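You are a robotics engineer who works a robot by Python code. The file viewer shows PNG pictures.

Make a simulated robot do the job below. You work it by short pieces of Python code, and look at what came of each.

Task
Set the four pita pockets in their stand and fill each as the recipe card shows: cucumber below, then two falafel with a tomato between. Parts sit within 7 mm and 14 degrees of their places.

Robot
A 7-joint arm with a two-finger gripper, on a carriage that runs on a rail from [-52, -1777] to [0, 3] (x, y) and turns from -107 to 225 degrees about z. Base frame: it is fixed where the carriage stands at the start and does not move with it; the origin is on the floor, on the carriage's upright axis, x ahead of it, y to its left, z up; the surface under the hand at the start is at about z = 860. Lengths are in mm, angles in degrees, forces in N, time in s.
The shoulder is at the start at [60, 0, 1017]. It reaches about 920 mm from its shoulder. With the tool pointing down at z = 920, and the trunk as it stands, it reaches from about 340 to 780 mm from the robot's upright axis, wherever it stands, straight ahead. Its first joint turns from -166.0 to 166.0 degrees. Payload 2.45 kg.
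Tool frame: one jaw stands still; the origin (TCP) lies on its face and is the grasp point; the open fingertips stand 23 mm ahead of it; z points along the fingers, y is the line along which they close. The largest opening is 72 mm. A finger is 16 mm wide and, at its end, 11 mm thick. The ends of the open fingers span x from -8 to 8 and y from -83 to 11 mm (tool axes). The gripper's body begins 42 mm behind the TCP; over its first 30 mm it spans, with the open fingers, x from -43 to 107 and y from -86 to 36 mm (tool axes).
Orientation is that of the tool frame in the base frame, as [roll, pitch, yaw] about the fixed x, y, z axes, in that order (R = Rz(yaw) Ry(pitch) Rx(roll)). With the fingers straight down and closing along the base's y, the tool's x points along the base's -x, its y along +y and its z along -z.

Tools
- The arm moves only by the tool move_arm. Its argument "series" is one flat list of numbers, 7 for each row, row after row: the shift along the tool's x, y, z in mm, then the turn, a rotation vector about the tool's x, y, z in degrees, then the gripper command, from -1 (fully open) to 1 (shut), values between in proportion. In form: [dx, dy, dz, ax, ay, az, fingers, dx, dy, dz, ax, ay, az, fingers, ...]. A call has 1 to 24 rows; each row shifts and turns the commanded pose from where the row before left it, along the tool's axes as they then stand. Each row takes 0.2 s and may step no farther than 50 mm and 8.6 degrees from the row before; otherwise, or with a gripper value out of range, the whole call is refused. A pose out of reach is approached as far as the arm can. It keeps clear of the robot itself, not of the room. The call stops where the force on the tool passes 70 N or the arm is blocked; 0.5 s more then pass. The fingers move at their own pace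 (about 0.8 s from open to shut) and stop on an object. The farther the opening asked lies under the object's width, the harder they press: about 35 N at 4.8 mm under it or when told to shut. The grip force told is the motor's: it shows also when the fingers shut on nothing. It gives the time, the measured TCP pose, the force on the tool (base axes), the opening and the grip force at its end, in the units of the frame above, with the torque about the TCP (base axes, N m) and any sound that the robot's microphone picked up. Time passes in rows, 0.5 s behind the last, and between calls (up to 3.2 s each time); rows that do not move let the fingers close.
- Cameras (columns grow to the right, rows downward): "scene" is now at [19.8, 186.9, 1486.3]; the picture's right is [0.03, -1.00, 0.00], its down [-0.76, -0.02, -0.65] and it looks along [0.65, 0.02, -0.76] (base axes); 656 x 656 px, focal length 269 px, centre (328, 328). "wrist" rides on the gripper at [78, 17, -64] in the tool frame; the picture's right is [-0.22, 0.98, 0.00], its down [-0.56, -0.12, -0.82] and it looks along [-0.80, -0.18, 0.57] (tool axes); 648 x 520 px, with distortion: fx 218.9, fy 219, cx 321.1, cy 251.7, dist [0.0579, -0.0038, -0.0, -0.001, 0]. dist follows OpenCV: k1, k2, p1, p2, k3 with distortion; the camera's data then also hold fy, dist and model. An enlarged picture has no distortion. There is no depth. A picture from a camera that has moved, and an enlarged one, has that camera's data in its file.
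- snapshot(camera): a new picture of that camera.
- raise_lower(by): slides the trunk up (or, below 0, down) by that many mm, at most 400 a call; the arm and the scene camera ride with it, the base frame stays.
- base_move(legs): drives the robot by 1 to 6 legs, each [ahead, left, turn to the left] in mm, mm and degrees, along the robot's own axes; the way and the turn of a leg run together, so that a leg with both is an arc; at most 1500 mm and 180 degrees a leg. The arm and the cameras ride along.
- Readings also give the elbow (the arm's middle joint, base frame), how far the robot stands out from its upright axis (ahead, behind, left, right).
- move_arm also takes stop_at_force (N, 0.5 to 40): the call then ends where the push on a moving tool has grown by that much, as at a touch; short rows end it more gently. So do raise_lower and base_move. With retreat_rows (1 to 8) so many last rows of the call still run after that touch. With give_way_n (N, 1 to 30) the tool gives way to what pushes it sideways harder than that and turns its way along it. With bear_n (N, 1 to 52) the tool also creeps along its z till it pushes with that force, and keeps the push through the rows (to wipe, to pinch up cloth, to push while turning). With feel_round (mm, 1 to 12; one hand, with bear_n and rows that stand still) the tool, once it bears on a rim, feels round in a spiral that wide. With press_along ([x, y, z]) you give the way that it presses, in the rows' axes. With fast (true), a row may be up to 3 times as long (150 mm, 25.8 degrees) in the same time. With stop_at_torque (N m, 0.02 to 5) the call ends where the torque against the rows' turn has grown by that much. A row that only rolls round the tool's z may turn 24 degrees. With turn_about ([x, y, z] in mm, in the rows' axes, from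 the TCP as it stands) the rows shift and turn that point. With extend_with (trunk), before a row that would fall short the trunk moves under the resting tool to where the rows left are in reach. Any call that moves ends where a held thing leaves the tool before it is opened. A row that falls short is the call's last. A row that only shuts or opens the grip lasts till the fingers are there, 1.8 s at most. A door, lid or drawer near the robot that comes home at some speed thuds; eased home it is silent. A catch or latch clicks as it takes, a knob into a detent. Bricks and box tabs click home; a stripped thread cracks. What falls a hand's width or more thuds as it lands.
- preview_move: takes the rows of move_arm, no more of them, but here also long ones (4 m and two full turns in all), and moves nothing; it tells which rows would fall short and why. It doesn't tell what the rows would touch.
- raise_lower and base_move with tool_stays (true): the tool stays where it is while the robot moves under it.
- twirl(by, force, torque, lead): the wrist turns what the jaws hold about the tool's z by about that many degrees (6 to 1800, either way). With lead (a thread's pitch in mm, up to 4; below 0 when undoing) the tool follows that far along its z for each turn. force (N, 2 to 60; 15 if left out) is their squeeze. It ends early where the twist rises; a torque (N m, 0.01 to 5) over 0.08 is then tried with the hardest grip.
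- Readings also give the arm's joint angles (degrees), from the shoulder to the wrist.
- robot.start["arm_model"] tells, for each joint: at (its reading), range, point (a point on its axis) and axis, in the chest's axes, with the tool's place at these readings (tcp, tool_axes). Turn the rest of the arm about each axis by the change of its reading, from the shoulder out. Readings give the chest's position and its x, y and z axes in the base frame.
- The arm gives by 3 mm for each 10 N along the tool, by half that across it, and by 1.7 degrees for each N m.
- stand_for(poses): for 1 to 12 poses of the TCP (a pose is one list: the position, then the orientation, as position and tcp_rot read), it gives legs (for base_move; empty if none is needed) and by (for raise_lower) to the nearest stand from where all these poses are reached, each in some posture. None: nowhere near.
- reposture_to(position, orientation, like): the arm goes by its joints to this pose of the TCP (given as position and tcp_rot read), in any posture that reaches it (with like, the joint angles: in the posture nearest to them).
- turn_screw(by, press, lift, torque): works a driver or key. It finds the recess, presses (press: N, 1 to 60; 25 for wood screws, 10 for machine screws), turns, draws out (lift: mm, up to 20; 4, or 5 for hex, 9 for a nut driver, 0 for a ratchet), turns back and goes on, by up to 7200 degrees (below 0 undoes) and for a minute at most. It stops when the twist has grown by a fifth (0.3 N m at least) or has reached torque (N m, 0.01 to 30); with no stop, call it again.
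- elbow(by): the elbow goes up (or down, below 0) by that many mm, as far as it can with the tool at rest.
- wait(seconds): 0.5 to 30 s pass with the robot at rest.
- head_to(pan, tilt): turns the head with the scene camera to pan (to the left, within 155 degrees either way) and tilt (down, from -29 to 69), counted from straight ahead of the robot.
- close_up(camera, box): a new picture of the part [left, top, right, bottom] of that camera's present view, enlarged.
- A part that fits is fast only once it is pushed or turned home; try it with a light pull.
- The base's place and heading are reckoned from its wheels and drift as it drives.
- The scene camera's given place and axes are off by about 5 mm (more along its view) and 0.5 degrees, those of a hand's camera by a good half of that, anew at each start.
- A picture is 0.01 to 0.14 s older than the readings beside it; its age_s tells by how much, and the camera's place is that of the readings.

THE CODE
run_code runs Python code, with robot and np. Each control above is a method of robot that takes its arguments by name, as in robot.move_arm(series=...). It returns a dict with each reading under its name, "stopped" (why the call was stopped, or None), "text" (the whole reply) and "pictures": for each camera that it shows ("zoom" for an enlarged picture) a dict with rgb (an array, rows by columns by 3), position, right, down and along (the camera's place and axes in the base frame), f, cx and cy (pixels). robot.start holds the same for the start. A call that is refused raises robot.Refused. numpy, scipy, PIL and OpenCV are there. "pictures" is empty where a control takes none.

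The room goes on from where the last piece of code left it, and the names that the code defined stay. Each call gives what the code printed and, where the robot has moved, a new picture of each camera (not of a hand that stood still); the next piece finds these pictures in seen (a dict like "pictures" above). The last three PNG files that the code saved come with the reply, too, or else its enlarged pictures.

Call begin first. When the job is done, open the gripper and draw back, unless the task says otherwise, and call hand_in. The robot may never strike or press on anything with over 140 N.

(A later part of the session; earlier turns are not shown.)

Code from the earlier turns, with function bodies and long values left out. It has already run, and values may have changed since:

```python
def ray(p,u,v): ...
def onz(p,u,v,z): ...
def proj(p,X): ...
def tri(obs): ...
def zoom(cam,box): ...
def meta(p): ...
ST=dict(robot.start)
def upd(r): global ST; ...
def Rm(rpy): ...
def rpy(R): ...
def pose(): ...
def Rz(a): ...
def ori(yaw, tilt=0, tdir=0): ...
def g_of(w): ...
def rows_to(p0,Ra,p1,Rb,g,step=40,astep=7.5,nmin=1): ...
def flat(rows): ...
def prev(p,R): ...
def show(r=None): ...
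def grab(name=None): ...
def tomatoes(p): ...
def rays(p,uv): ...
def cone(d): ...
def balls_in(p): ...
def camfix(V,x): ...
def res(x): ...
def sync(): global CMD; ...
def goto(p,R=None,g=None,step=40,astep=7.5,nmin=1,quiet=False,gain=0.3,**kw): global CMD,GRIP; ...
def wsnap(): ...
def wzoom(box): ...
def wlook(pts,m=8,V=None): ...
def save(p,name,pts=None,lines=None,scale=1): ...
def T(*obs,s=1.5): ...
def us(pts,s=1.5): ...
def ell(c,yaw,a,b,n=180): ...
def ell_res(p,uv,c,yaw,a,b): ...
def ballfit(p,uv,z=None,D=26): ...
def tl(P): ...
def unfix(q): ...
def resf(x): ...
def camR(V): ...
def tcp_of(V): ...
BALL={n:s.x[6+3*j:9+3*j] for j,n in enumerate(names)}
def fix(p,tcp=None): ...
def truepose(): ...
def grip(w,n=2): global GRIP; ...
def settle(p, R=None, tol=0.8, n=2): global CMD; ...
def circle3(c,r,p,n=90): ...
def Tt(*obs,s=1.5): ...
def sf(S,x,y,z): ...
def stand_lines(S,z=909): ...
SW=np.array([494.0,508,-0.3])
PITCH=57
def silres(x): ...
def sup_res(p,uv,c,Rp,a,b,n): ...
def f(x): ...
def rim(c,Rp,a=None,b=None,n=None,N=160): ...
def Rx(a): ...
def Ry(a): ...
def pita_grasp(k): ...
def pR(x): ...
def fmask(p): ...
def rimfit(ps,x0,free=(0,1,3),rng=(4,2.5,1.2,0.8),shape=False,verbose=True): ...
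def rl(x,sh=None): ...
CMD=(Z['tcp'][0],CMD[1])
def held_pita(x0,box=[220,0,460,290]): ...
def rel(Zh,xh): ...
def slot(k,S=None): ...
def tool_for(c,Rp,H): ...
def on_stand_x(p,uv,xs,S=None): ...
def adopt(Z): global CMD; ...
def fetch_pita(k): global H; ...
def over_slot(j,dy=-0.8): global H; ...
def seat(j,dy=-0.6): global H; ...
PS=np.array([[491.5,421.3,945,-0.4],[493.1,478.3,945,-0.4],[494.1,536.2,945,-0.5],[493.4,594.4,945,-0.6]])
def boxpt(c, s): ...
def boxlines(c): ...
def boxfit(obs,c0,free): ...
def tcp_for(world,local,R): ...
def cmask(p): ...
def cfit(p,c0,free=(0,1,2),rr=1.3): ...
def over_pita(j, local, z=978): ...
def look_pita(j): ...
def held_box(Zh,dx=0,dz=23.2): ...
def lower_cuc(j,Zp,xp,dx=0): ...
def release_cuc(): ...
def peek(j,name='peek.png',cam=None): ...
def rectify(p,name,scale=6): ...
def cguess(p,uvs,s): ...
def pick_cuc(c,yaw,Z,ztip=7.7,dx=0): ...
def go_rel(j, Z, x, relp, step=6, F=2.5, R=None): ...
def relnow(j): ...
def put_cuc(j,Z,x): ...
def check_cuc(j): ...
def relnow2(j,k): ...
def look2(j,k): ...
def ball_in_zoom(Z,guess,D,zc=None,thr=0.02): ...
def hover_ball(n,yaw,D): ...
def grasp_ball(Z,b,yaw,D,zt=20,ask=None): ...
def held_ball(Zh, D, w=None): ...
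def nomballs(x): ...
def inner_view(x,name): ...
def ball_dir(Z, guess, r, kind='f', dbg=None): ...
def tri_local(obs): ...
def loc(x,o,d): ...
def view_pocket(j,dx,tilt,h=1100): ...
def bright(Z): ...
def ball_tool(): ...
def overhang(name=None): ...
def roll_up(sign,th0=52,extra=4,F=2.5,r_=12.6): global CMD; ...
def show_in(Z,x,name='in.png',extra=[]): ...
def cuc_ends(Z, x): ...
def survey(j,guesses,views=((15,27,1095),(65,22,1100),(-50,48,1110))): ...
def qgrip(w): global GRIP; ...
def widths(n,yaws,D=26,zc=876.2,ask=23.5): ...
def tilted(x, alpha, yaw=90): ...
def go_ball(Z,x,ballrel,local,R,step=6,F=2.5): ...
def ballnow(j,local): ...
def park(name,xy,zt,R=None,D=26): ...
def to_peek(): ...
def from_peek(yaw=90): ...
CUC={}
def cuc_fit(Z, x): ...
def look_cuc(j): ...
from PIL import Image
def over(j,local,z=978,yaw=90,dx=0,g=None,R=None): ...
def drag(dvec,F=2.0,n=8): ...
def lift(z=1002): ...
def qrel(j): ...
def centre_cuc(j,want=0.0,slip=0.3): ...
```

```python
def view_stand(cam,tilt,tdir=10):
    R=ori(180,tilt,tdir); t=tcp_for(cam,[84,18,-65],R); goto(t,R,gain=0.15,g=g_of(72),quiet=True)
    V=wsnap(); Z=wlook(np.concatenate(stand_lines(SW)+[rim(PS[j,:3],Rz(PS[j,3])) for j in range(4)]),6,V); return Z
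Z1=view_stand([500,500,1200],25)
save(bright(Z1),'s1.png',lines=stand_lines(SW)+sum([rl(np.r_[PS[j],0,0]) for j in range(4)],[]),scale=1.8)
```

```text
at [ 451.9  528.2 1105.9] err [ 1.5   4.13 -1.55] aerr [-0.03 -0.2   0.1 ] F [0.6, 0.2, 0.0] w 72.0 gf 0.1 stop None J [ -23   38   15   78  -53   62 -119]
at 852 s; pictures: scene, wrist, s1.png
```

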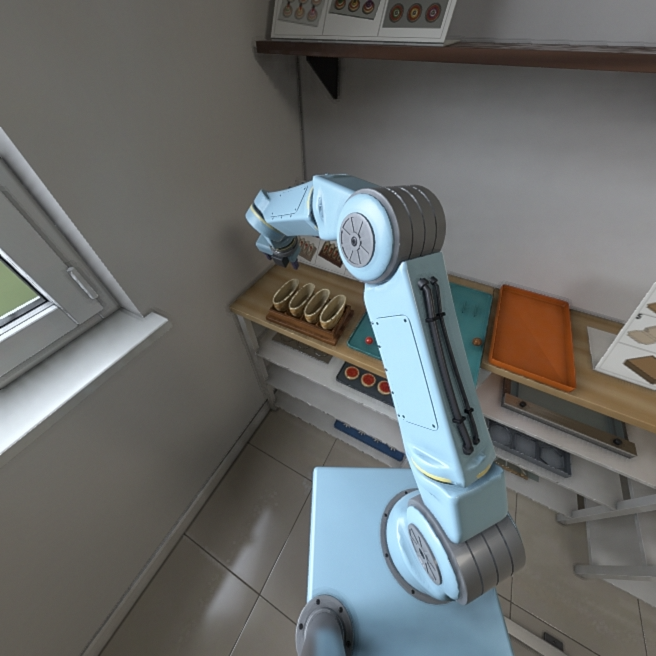

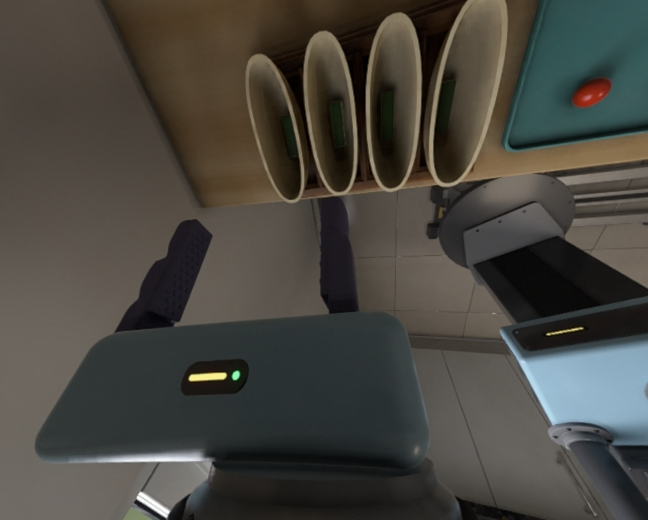

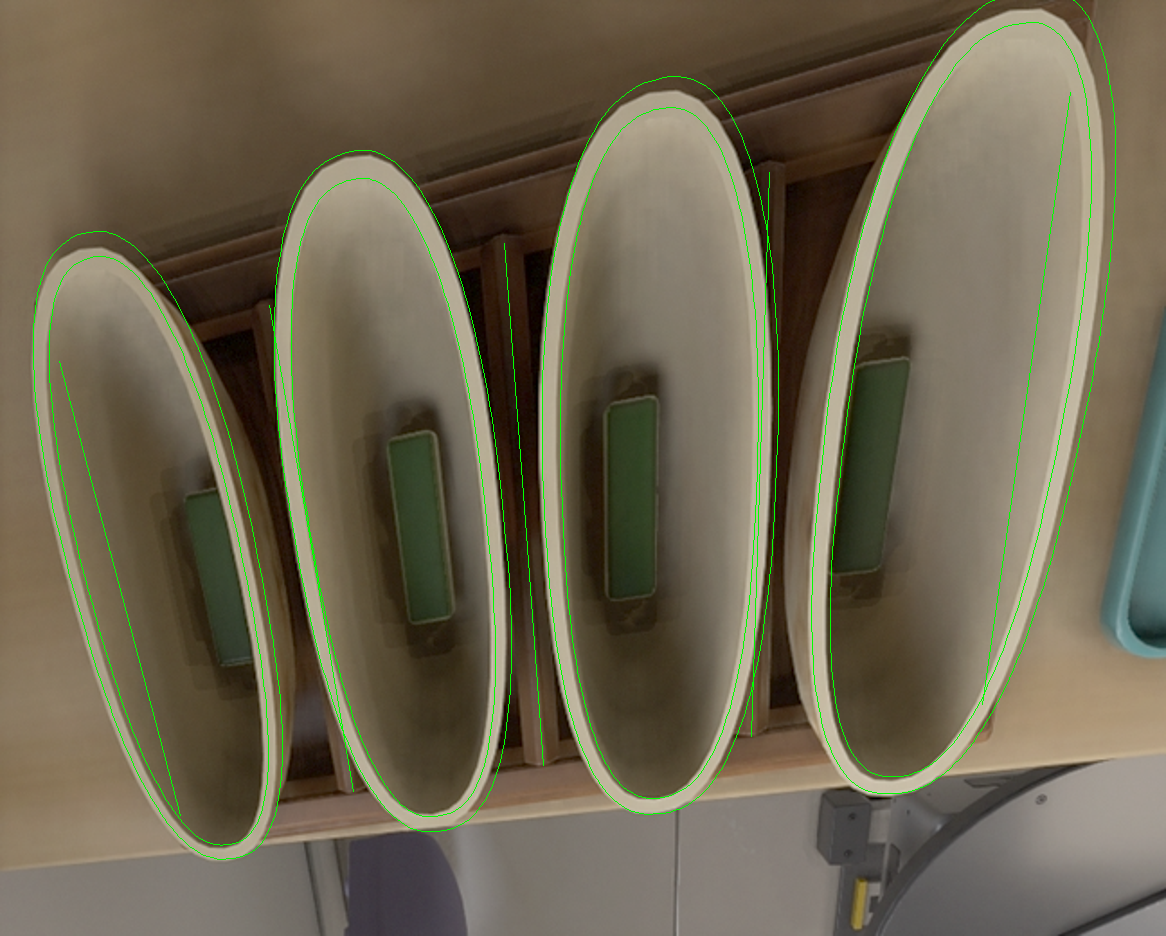

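```python
def fit_all(V):
    out=[]
    for j in range(4):
        Z=wlook(rim(PS[j,:3],Rz(PS[j,3])),6,V); out.append(rimfit([Z],PS[j],free=(0,1,2,3),rng=(4,3,2,1.2,0.8)))
    return np.array(out)
V=wsnap(); XA=fit_all(V)
tiles=[];ZS=[]
for sx in (1,-1):
    row=[]
    for k in (1,0,-1):
        c=sf(SW,sx*59.5,k*PITCH,909); uv=proj(V,c)[0]
        Z=wzoom([uv[0]-20,uv[1]-16,uv[0]+20,uv[1]+16]); ZS.append(Z)
        b=bright(Z); L=[[sf(SW,sx*50,k*PITCH-3,909),sf(SW,sx*59.5,k*PITCH-3,909),sf(SW,sx*59.5,k*PITCH+3,909),sf(SW,sx*50,k*PITCH+3,909)]]
        im=np.clip(Z['rgb'].astype(float)*2.8,0,255); save(dict(Z,rgb=im),'tmp.png',lines=L,scale=0.7); row.append(np.array(Image.open('tmp.png')))
    tiles.append(np.concatenate([t[:360,:450] for t in row],1))
Image.fromarray(np.concatenate(tiles,0)).save('ends.png')
```

```text
rim [491.84 421.22 942.04  -2.85   0.     0.  ] n 274 mad 0.09 
rim [495.07 479.46 942.03  -0.75   0.     0.  ] n 302 mad 0.1 
rim [498.88 537.6  941.85  -0.33   0.     0.  ] n 302 mad 0.1 
rim [497.25 598.04 941.24  -0.69   0.     0.  ] n 308 mad 0.09
at 852 s; pictures: tmp.png, ends.png
```

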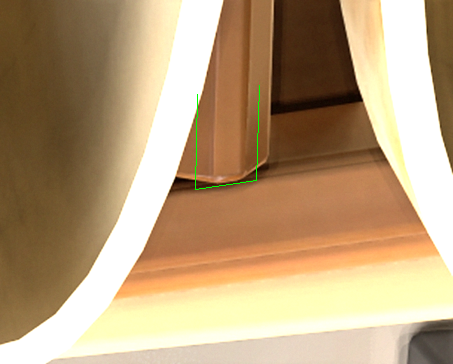

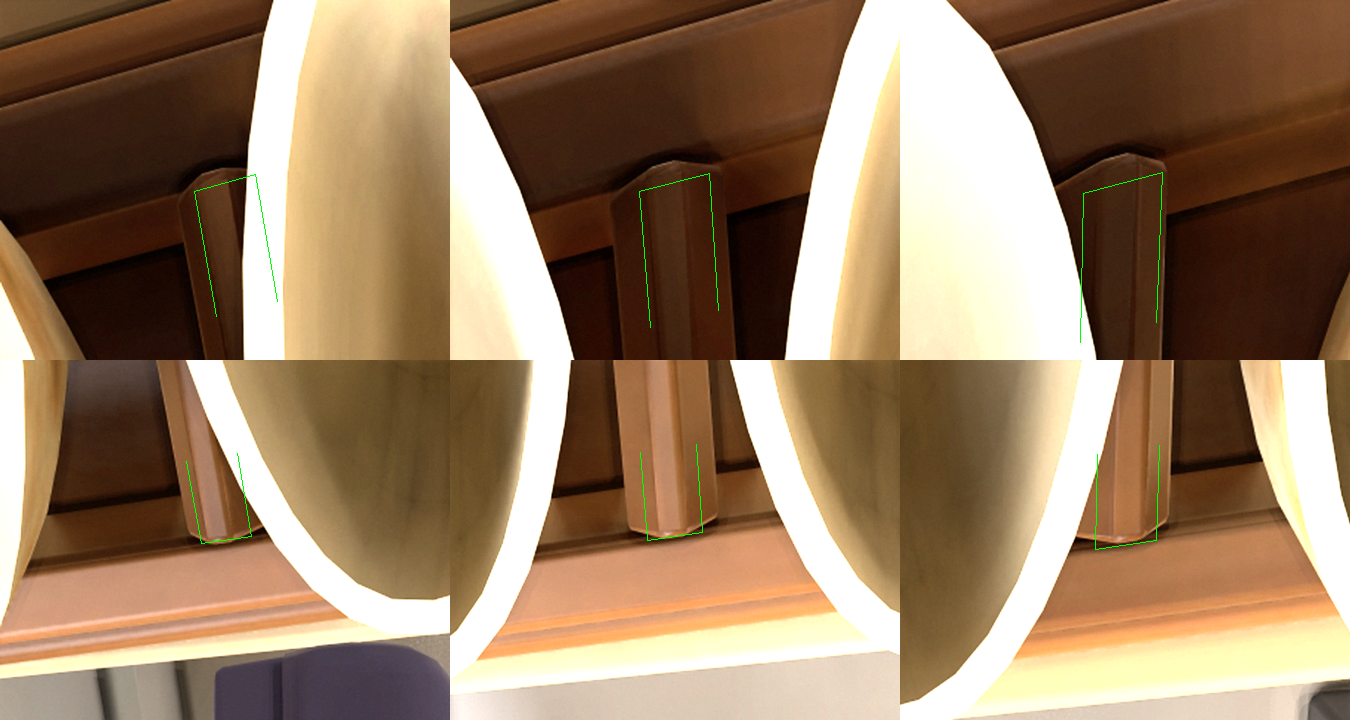

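```python
px=[(213,169),(214,163),(216,156),(219,182),(221,173),(231,179)]
dz=XA[:,2].mean()-945
E=[]
for Z,u in zip(ZS,px):
    d=rays(Z,np.array([u],float)/0.7)[0]; o=np.array(Z['position']); E.append(o+d*(909+dz-o[2])/d[2])
E=np.array(E); print(E)
c=E.mean(0); a=(E[:3]-E[3:]).mean(0); b=(E[0]+E[3]-E[2]-E[5])/2
print(c,np.linalg.norm(a),np.degrees(np.arctan2(a[1],a[0])),np.linalg.norm(b)/2,np.degrees(np.arctan2(-b[0],b[1])))
S=np.array([c[0],c[1],(np.degrees(np.arctan2(a[1],a[0]))+np.degrees(np.arctan2(-b[0],b[1])))/2])
for j in range(4): print(j,XA[j,:2]-slot(j,S),XA[j,3]-S[2])
```

```text
[[555.57 566.24 905.79]
 [555.54 508.49 905.79]
 [555.59 450.69 905.79]
 [433.9  566.89 905.79]
 [434.21 508.76 905.79]
 [433.96 450.21 905.79]]
[494.8  508.55 905.79] 121.54033549363531 -0.06840701397340959 58.0563041023731 0.02050772316305614
0 [-2.92 -1.83] -2.8286764404032536
1 [ 0.29 -0.59] -0.7270811637498334
2 [4.07 0.56] -0.3046542007632313
3 [2.42 4.  ] -0.6626073318239791
at 852 s; pictures: none, as the robot has not moved
```

```python
from_peek(90)
Z=hover_ball('f6',67.5,26); b,q=ball_in_zoom(Z,BALL['f6'],26,876.2); save(bright(Z),'b.png',lines=[circle3(b,13.2,Z)])
Zh=grasp_ball(Z,b,67.5,26); print(ST['width'],ST['grasp_force']); hb=held_ball(Zh,26.4); save(bright(Zh),'h.png')
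```

```text
ball [507.87 168.21 876.2 ] D 26.83 q 0.013
grip ask 22.5 -> 25.2 gf 18.0 F [0.1, 0.3, 0.5] None
25.2 17.4
held by size [  0.71 -12.52  18.31] nearest [ -0.42 -12.94  19.46] q 0.047
at 863 s; pictures: scene, wrist, b.png, h.png
```

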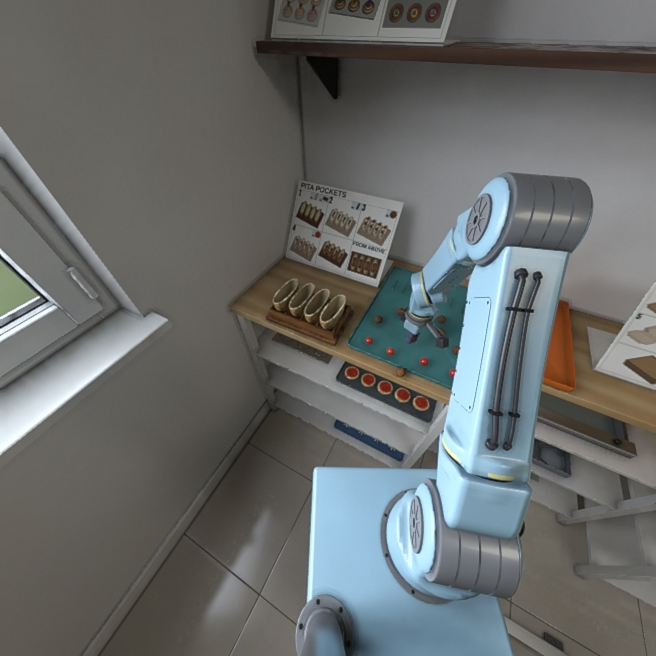

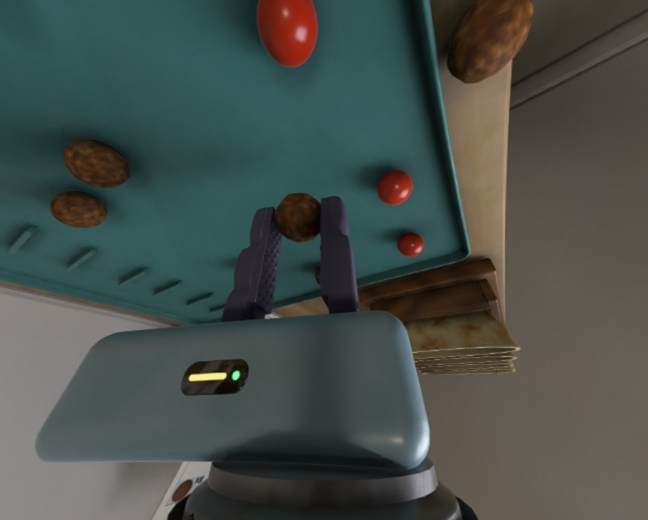

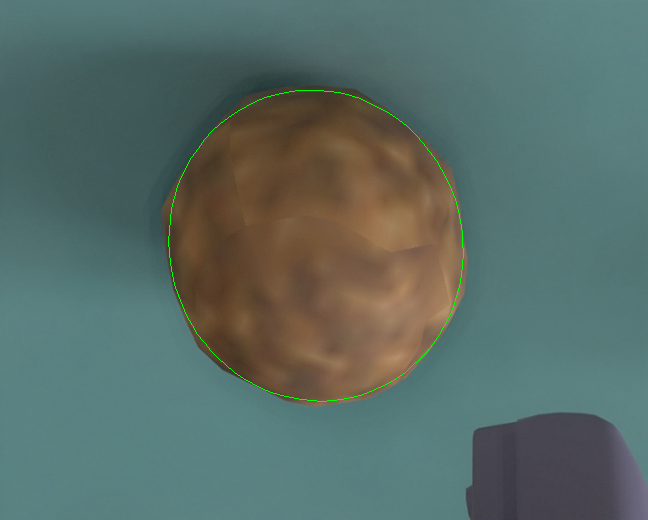

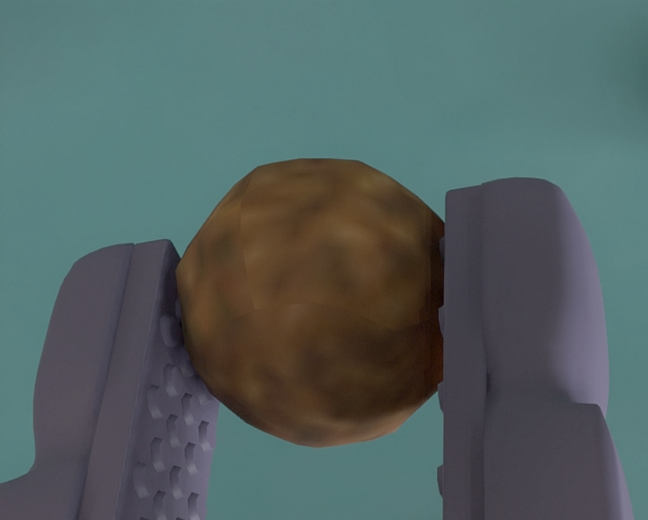

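```python
def set_ball(j,rel,local,R=None,yaw=90,rel_w=28.5,F=1.8):
    Rr=ori(yaw+PS[j,3]) if R is None else R
    p,Rc_=CMD
    if p[1]<380:
        goto([p[0],p[1],1005],Rc_,step=25,gain=0.15,quiet=True); goto([530,350,1005],Rr,gain=0.15,quiet=True)
    Z,x=over(j,local,R=Rr,dx=rel[0]*0.7)
    r=go_ball(Z,x,[rel[0]*0.8,rel[1]*0.5,-20],local,Rr,step=6); assert not r['stopped']
    Z,x,q=ballnow(j,local)
    r=go_ball(Z,x,[rel[0],rel[1],-32],local,Rr,step=3); assert not r['stopped']
    Z,x,q=ballnow(j,local)
    return Z,x,q,Rr
LOC=[0,-12.6,20]
Z,x,q,Rr=set_ball(0,[-24,0],LOC)
r=go_ball(Z,x,[-24,0,-39],LOC,Rr,step=1.0,F=1.8)
Z,x,q=ballnow(0,LOC)
```

```text
rim [491.16 422.79 944.64  -2.98   0.     0.  ] n 227 mad 0.13 
rim [491.84 422.14 945.05  -3.15   0.     0.  ] n 247 mad 0.11 
   point rel [-20.08   0.72 -20.98]
rim [492.38 422.06 946.26  -3.22   0.     0.  ] n 230 mad 0.13 
   point rel [-23.63   0.31 -32.78]
at [453.6 423.9 927.9] err [-2.24 -0.15  0.64] aerr [-0.19  0.21 -0.09] F [-0.2, 0.0, 0.2] w 25.2 gf 18.3 stop stopped in row 7: the force on the tool changed by as much as was asked; the commanded pose now lies on the row's line, as far along as the tool got J [-15  47   8  92 -22  50 -48]
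rim [491.7  422.21 944.46  -3.17   0.     0.  ] n 214 mad 0.12 
   point rel [-24.37  -0.27 -37.03]
at 873 s; pictures: scene, wrist, pita.png
```

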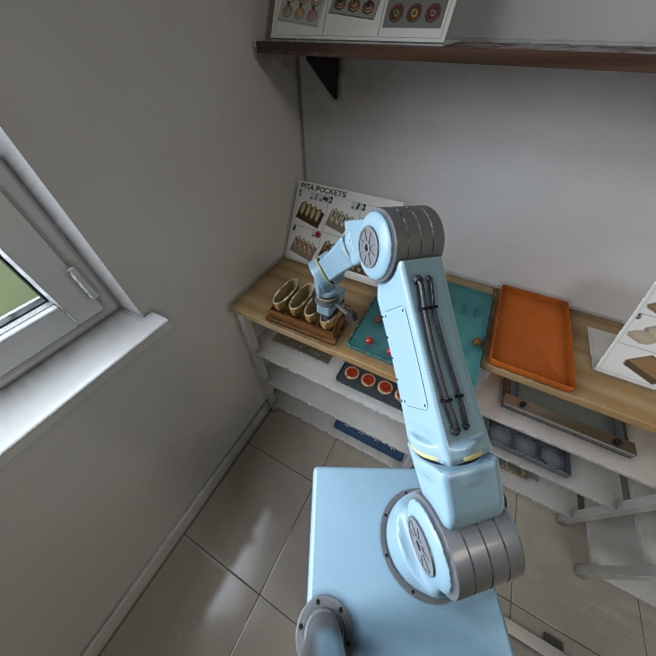

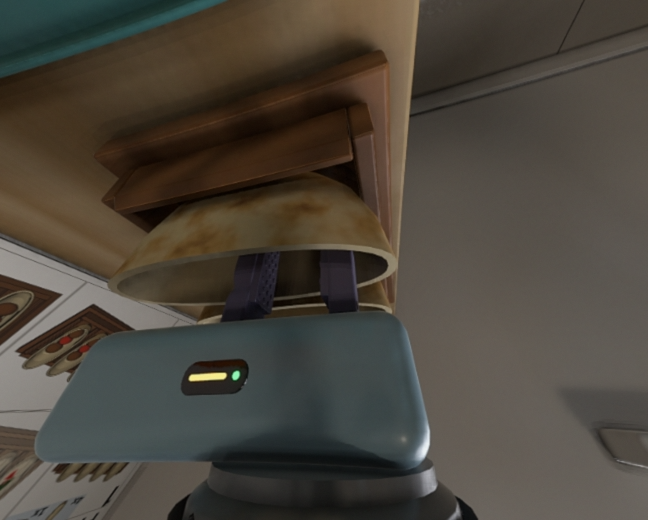

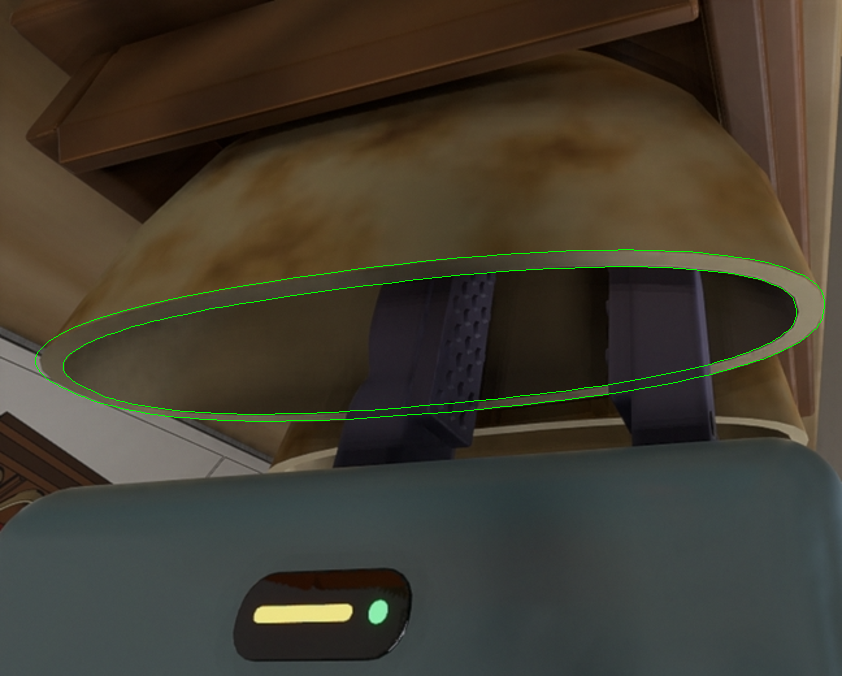

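```python
def release(w=28.5,up=22,step=1.5):
    grip(w); p,R=CMD
    goto(p-R[:,2]*up,R,step=step,gain=0,quiet=True); p,R=CMD
    goto([p[0],p[1],1002],R,step=12,gain=0.1,quiet=True)
release(); to_peek()
o=survey(0,{'A':((-31,0,-39.5),13.2,'f')})
```

```text
grip ask 28.5 -> 28.8 gf 0.2 F [-0.6, -0.2, 0.7] None
rim [490.94 422.16 944.53  -3.04   0.     0.  ] n 261 mad 0.09 
   cucumber (array([-20.59,  22.31]), array([-5.64,  5.77]))
rim [491.11 423.12 944.19  -3.01   0.     0.  ] n 258 mad 0.09 
   cucumber (array([-20.32,  22.94]), array([-5.68,  5.86]))
rim [492.75 423.14 943.31  -3.05   0.     0.  ] n 305 mad 0.11 
   cucumber (array([-18.65,  21.63]), array([-5.59,  4.77]))
A [-33.92  -0.05 -41.32] [0.1, 0.1, 0.1] off nominal 9.8
at 884 s; pictures: scene, wrist, v0.png, v1.png, v2.png
```

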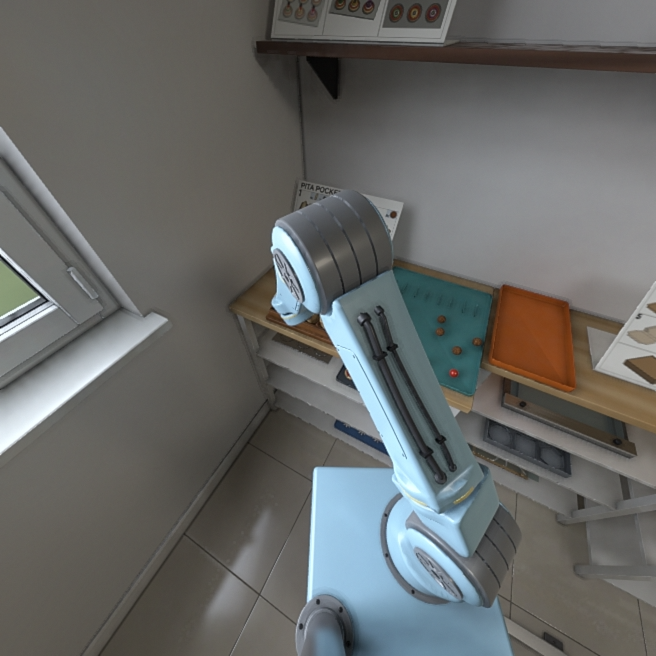

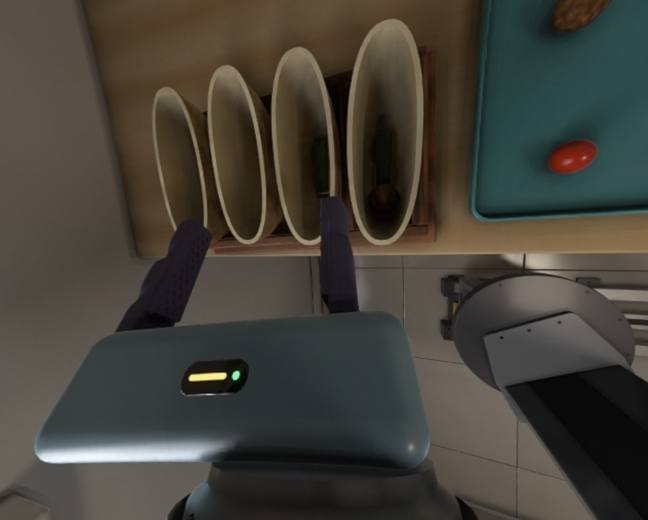

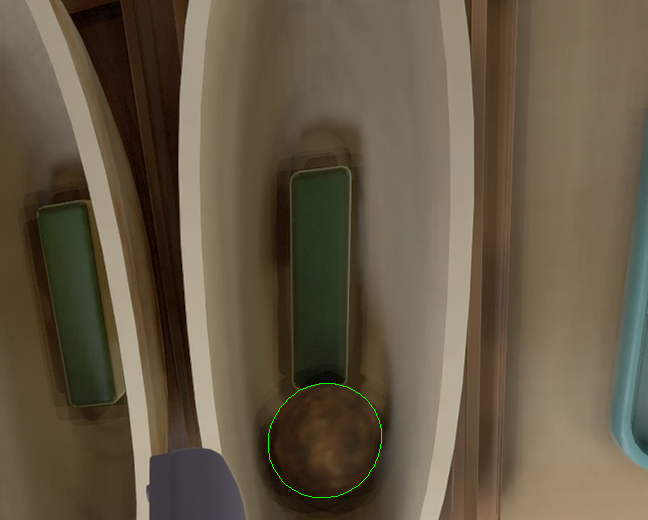

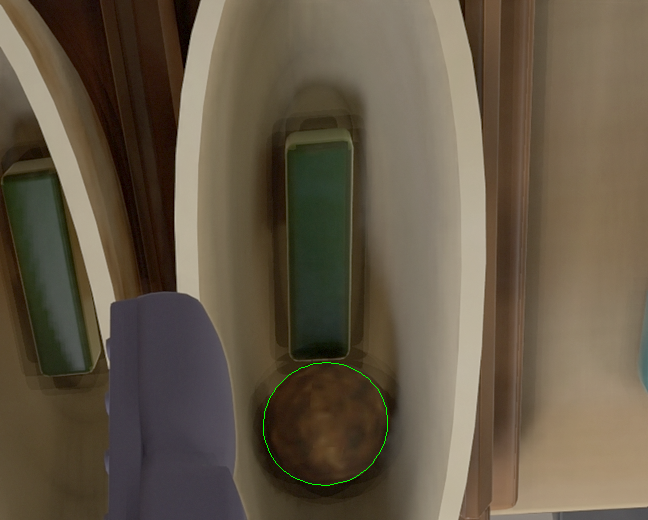

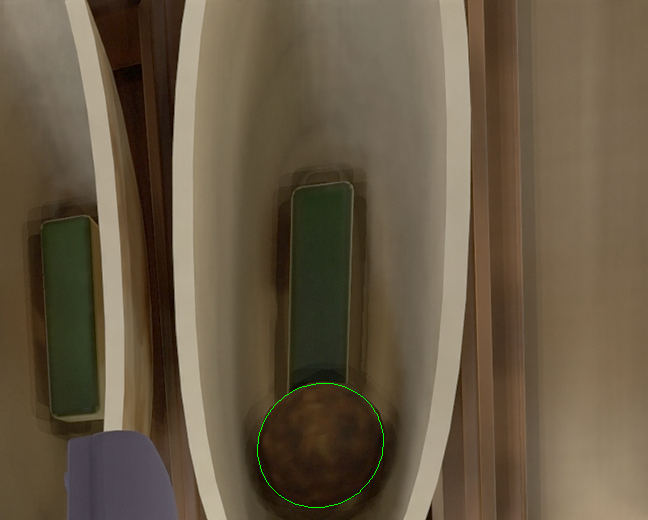

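```python
from_peek(90)
def recover_approach(j,brel,alpha=17,local=(0,-12,29.5),yaw=90,w=27.5):
    Rt=tilted(PS[j],alpha,yaw); local=list(local)
    Z,x=over(j,local,R=Rt,dx=brel[0]*0.2,g=g_of(w),z=985)
    ax=Rz(x[3]).T@Rt[:,2]; brel=np.array(brel,float)
    r=go_ball(Z,x,brel-ax*14,local,Rt,step=5); assert not r['stopped']
    Z,x,q=ballnow(j,local)
    r=go_ball(Z,x,brel-ax*4,local,Rt,step=3,F=2)
    Z,x,q=ballnow(j,local)
    r=go_ball(Z,x,brel+ax*0.5,local,Rt,step=1,F=1.8); print(r['wrist_force'],r['stopped'])
    Z,x,q=ballnow(j,local); return Z,x,q,Rt
Z,x,q,Rt=recover_approach(0,o['A'])
```

```text
rim [490.33 422.37 943.74  -3.05   0.     0.  ] n 249 mad 0.11 
rim [491.27 420.9  945.49  -3.14   0.     0.  ] n 203 mad 0.11 
   point rel [-29.7    0.69 -28.03]
rim [491.9  420.31 945.11  -4.05   0.     0.  ] n 149 mad 0.22 
   point rel [-33.3    0.05 -40.19]
[0.2, 1.0, 0.1] None
rim [492.33 421.72 945.78  -3.23   0.     0.  ] n 170 mad 0.1 
   point rel [-33.14  -1.15 -39.99]
at 893 s; pictures: scene, wrist, pita.png
```

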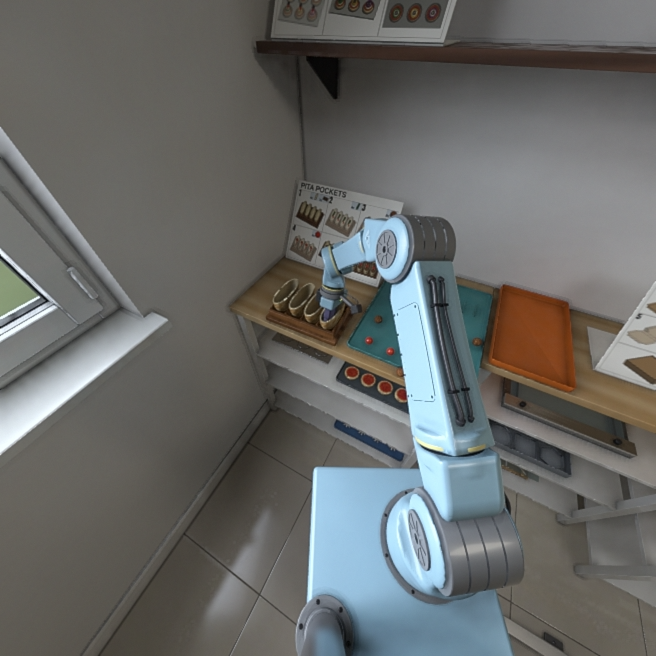

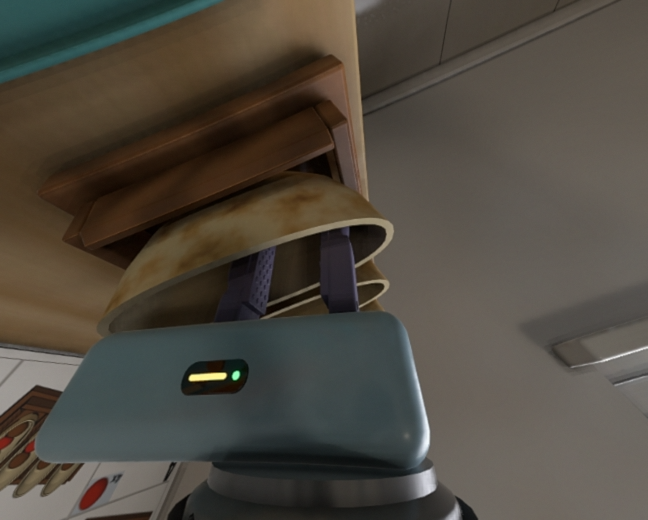

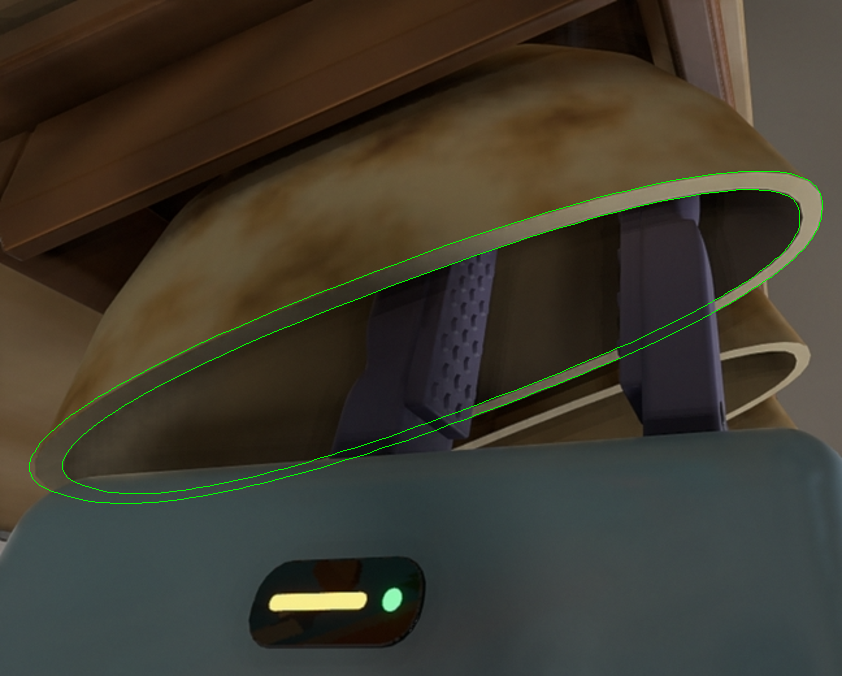

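```python
L=[0,-12,29.5]
r=go_ball(Z,x,[-34.8,0,-43],L,Rt,step=0.8,F=1.8); print(r['wrist_force'],r['stopped'])
Z,x,q=ballnow(0,L)
r=grip(20)
```

```text
[0.5, 0.3, 1.0] None
rim [492.33 420.16 946.08  -1.86   0.     0.  ] n 113 mad 0.18 
   point rel [-34.29   3.17 -45.13]
grip ask 20 -> 22.6 gf 20.5 F [3.2, -0.7, 2.7] None
at 896 s; pictures: scene, wrist, pita.png
```

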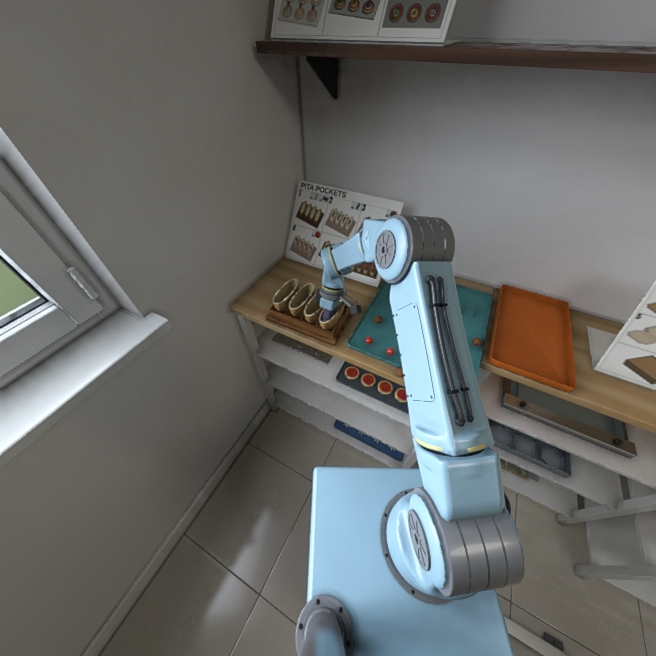

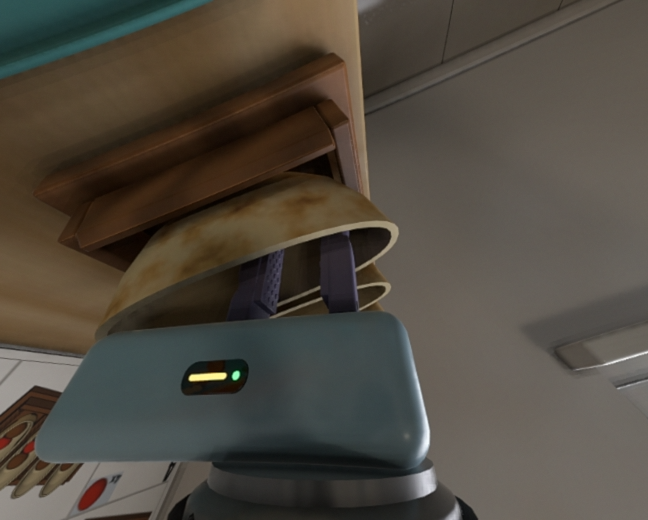

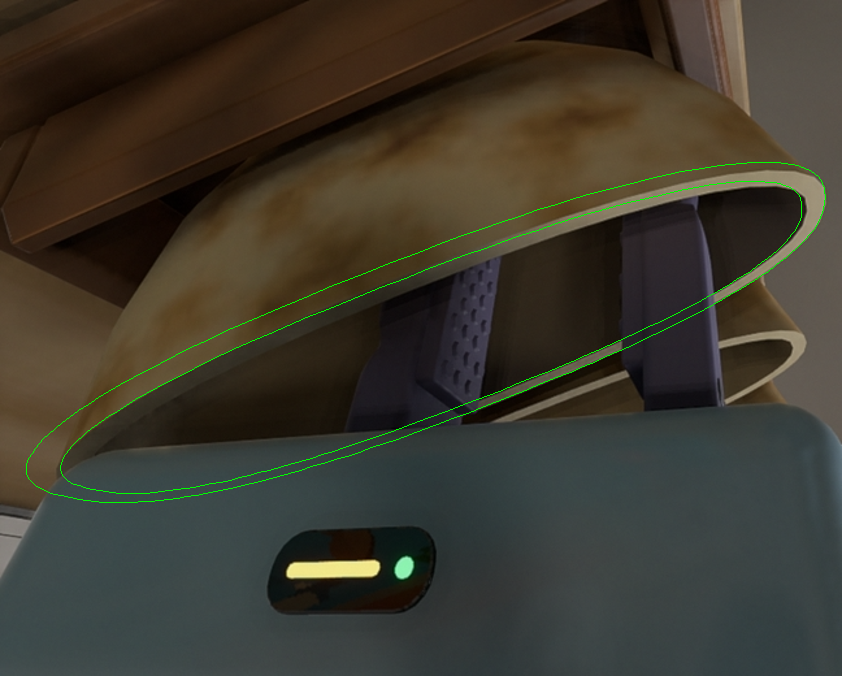

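```python
p,R=CMD
goto(p-R[:,2]*8,R,step=1.5,gain=0,quiet=True); p,R=CMD
goto(p-R[:,2]*35+[0,0,15],R,step=6,gain=0,quiet=True); p,R=CMD
goto([p[0],p[1],1010],R,step=12,gain=0.1,quiet=True); print(ST['width'],ST['grasp_force'])
goto([530,330,1005],ori(90),gain=0.15,quiet=True)
Zh=wzoom([255,150,345,240]); hb=held_ball(Zh,26.4); save(bright(Zh),'h.png')
```

```text
at [454.6 424.4 940.2] err [-2.47  0.69 -1.95] aerr [0.   0.1  0.11] F [0.5, 0.5, 0.7] w 19.7 gf 0.9 stop stopped in row 6: the held thing left the tool; the commanded pose is now the measured one J [ -8  51  14  82 -18  70 -64]
19.7 0.1
held by size [ 49.44   5.42 -24.18] nearest [  7.71 -10.3   26.24] q 0.231
at 901 s; pictures: scene, wrist, h.png
```

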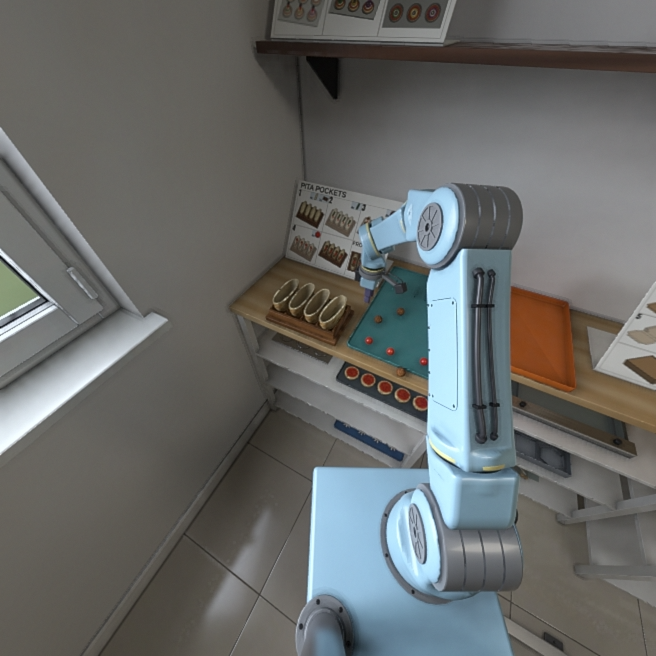

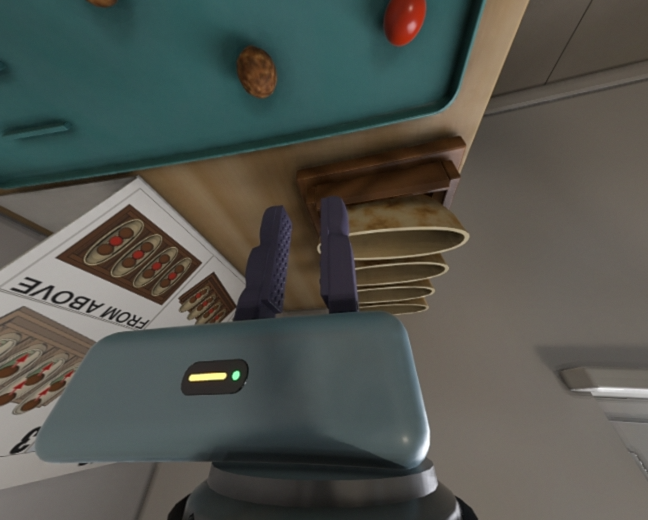

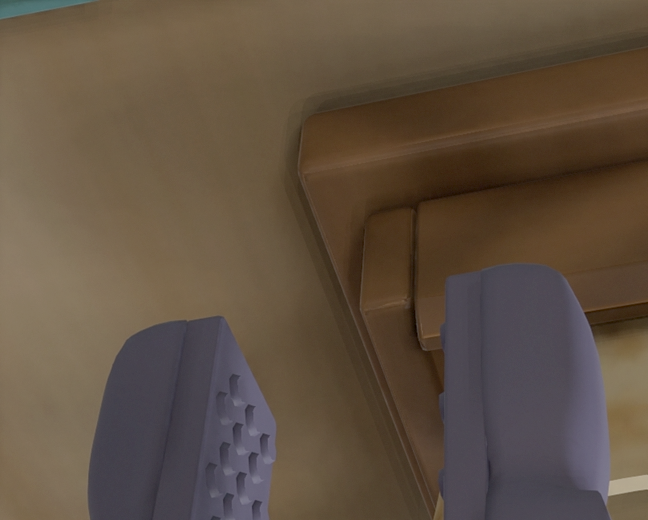

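```python
to_peek(); o=survey(0,{'A':((-33,0,-41),13.2,'f')}); Z,x=look_cuc(0)
```

```text
at [ 477.2  399.2 1028. ] err [-2.8 -0.8 -2. ] aerr [-0.01 -0.06  0.15] F [0.5, -0.7, -0.4] w 19.7 gf 0.0 stop None J [ -8  35  14  96 -28  48 -68]
rim [490.87 421.89 944.44  -6.     0.     0.  ] n 253 mad 0.09 
   cucumber (array([-18.72,  24.46]), array([-5.48,  6.25]))
rim [489.27 421.51 943.8   -5.93   0.     0.  ] n 251 mad 0.09 
   cucumber (array([-18.69,  24.93]), array([-5.57,  6.22]))
rim [492.38 418.65 943.25  -6.04   0.     0.  ] n 306 mad 0.12 
   cucumber (array([-18.27,  23.6 ]), array([-5.51,  5.37]))
A [-33.65  -0.08 -41.68] [0.1, 0.1, 0.1] off nominal 9.9
rim [490.47 420.48 944.38  -5.97   0.     0.  ] n 244 mad 0.09 
pocket 0 rel slot [-3.08 -2.02] cucumber centre [2.76 0.32] size 42.9 11.7
at 908 s; pictures: scene, wrist, v1.png, v2.png, c0.png
```

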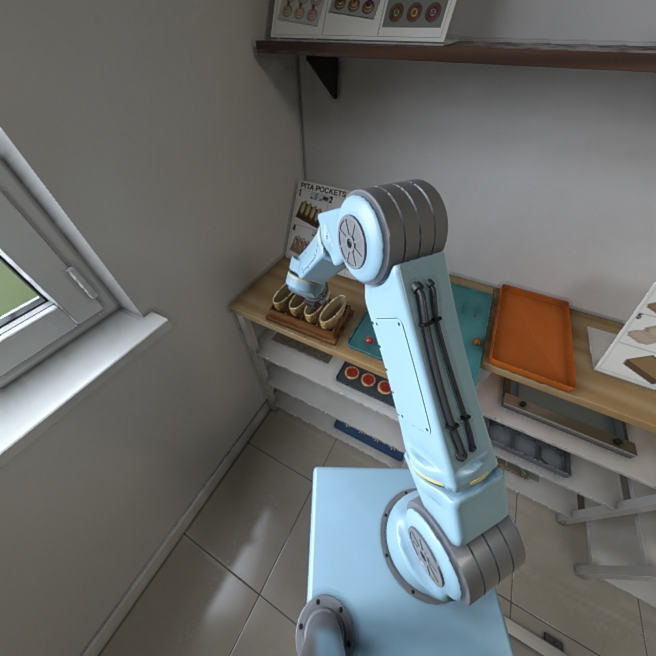

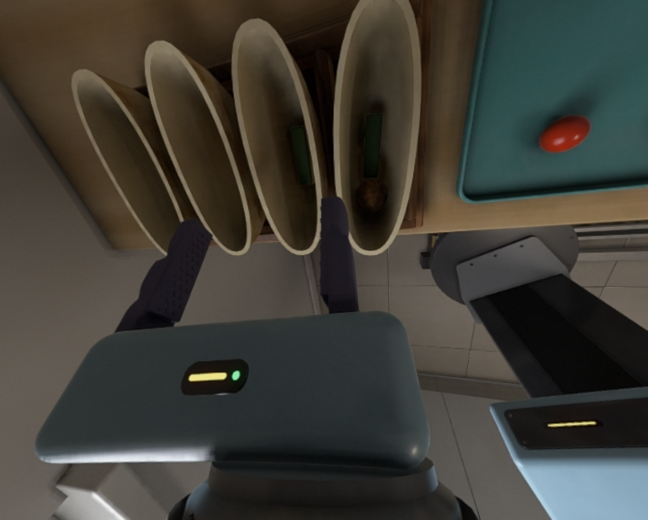

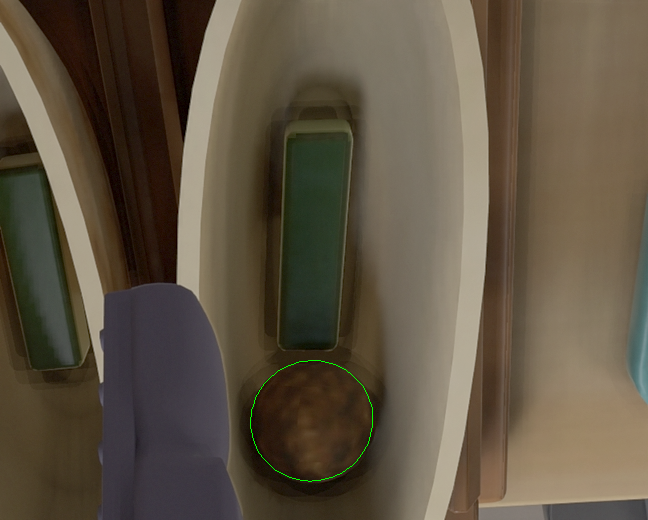

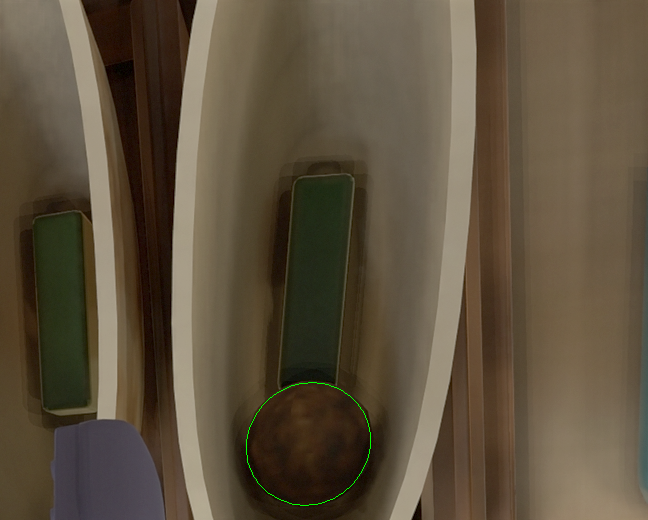

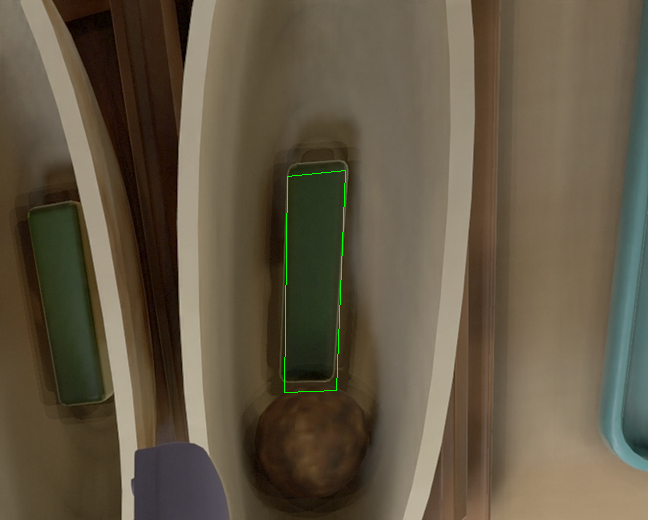

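```python
from_peek(90)
j=0; brel=o['A'].copy(); Rt=tilted(PS[j],15); L=[0,-12.8,27.5]
Z,x=over(j,L,R=Rt,dx=-6,g=g_of(29),z=985)
ax=Rz(x[3]).T@Rt[:,2]
r=go_ball(Z,x,brel-ax*16,L,Rt,step=5); Z,x,q=ballnow(j,L)
r=go_ball(Z,x,brel-ax*9,L,Rt,step=3); Z,x,q=ballnow(j,L); Zg,xg=Z,x
r=go_ball(Z,x,brel+ax*1.0,L,Rt,step=1,F=2.2); print(r['position'],r['wrist_force'],r['stopped'])
Z,x,q=ballnow(j,L); print('by the earlier fit',Rz(xg[3]).T@(Z['tcp'][0]+Z['tcp'][1]@np.array(L)-xg[:3]))
```

```text
rim [489.67 420.23 944.65  -6.01   0.     0.  ] n 256 mad 0.11 
rim [488.78 419.98 945.88  -6.13   0.     0.  ] n 214 mad 0.11 
   point rel [-27.88  -0.06 -25.6 ]
rim [489.47 420.01 945.08  -5.86   0.     0.  ] n 169 mad 0.16 
   point rel [-32.5    1.62 -34.59]
at [451.9 423.9 936.3] err [ 1.39 -0.03  3.99] aerr [ 0.1  -0.01 -0.03] F [0.0, -1.6, 0.0] w 29.1 gf 0.1 stop stopped in row 7: the force on the tool changed by as much as was asked; the commanded pose now lies on the row's line, as far along as the tool got J [-10  50  11  84 -14  66 -61]
[451.9, 423.9, 936.3] [0.0, -1.6, 0.0] stopped in row 7: the force on the tool changed by as much as was asked; the commanded pose now lies on the row's line, as far along as the tool got
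rim [490.06 420.67 943.86  -6.21   0.     0.  ] n 181 mad 0.1 
   point rel [-32.28  -1.3  -38.24]
by the earlier fit [-31.78  -0.39 -39.47]
at 917 s; pictures: scene, wrist, pita.png
```

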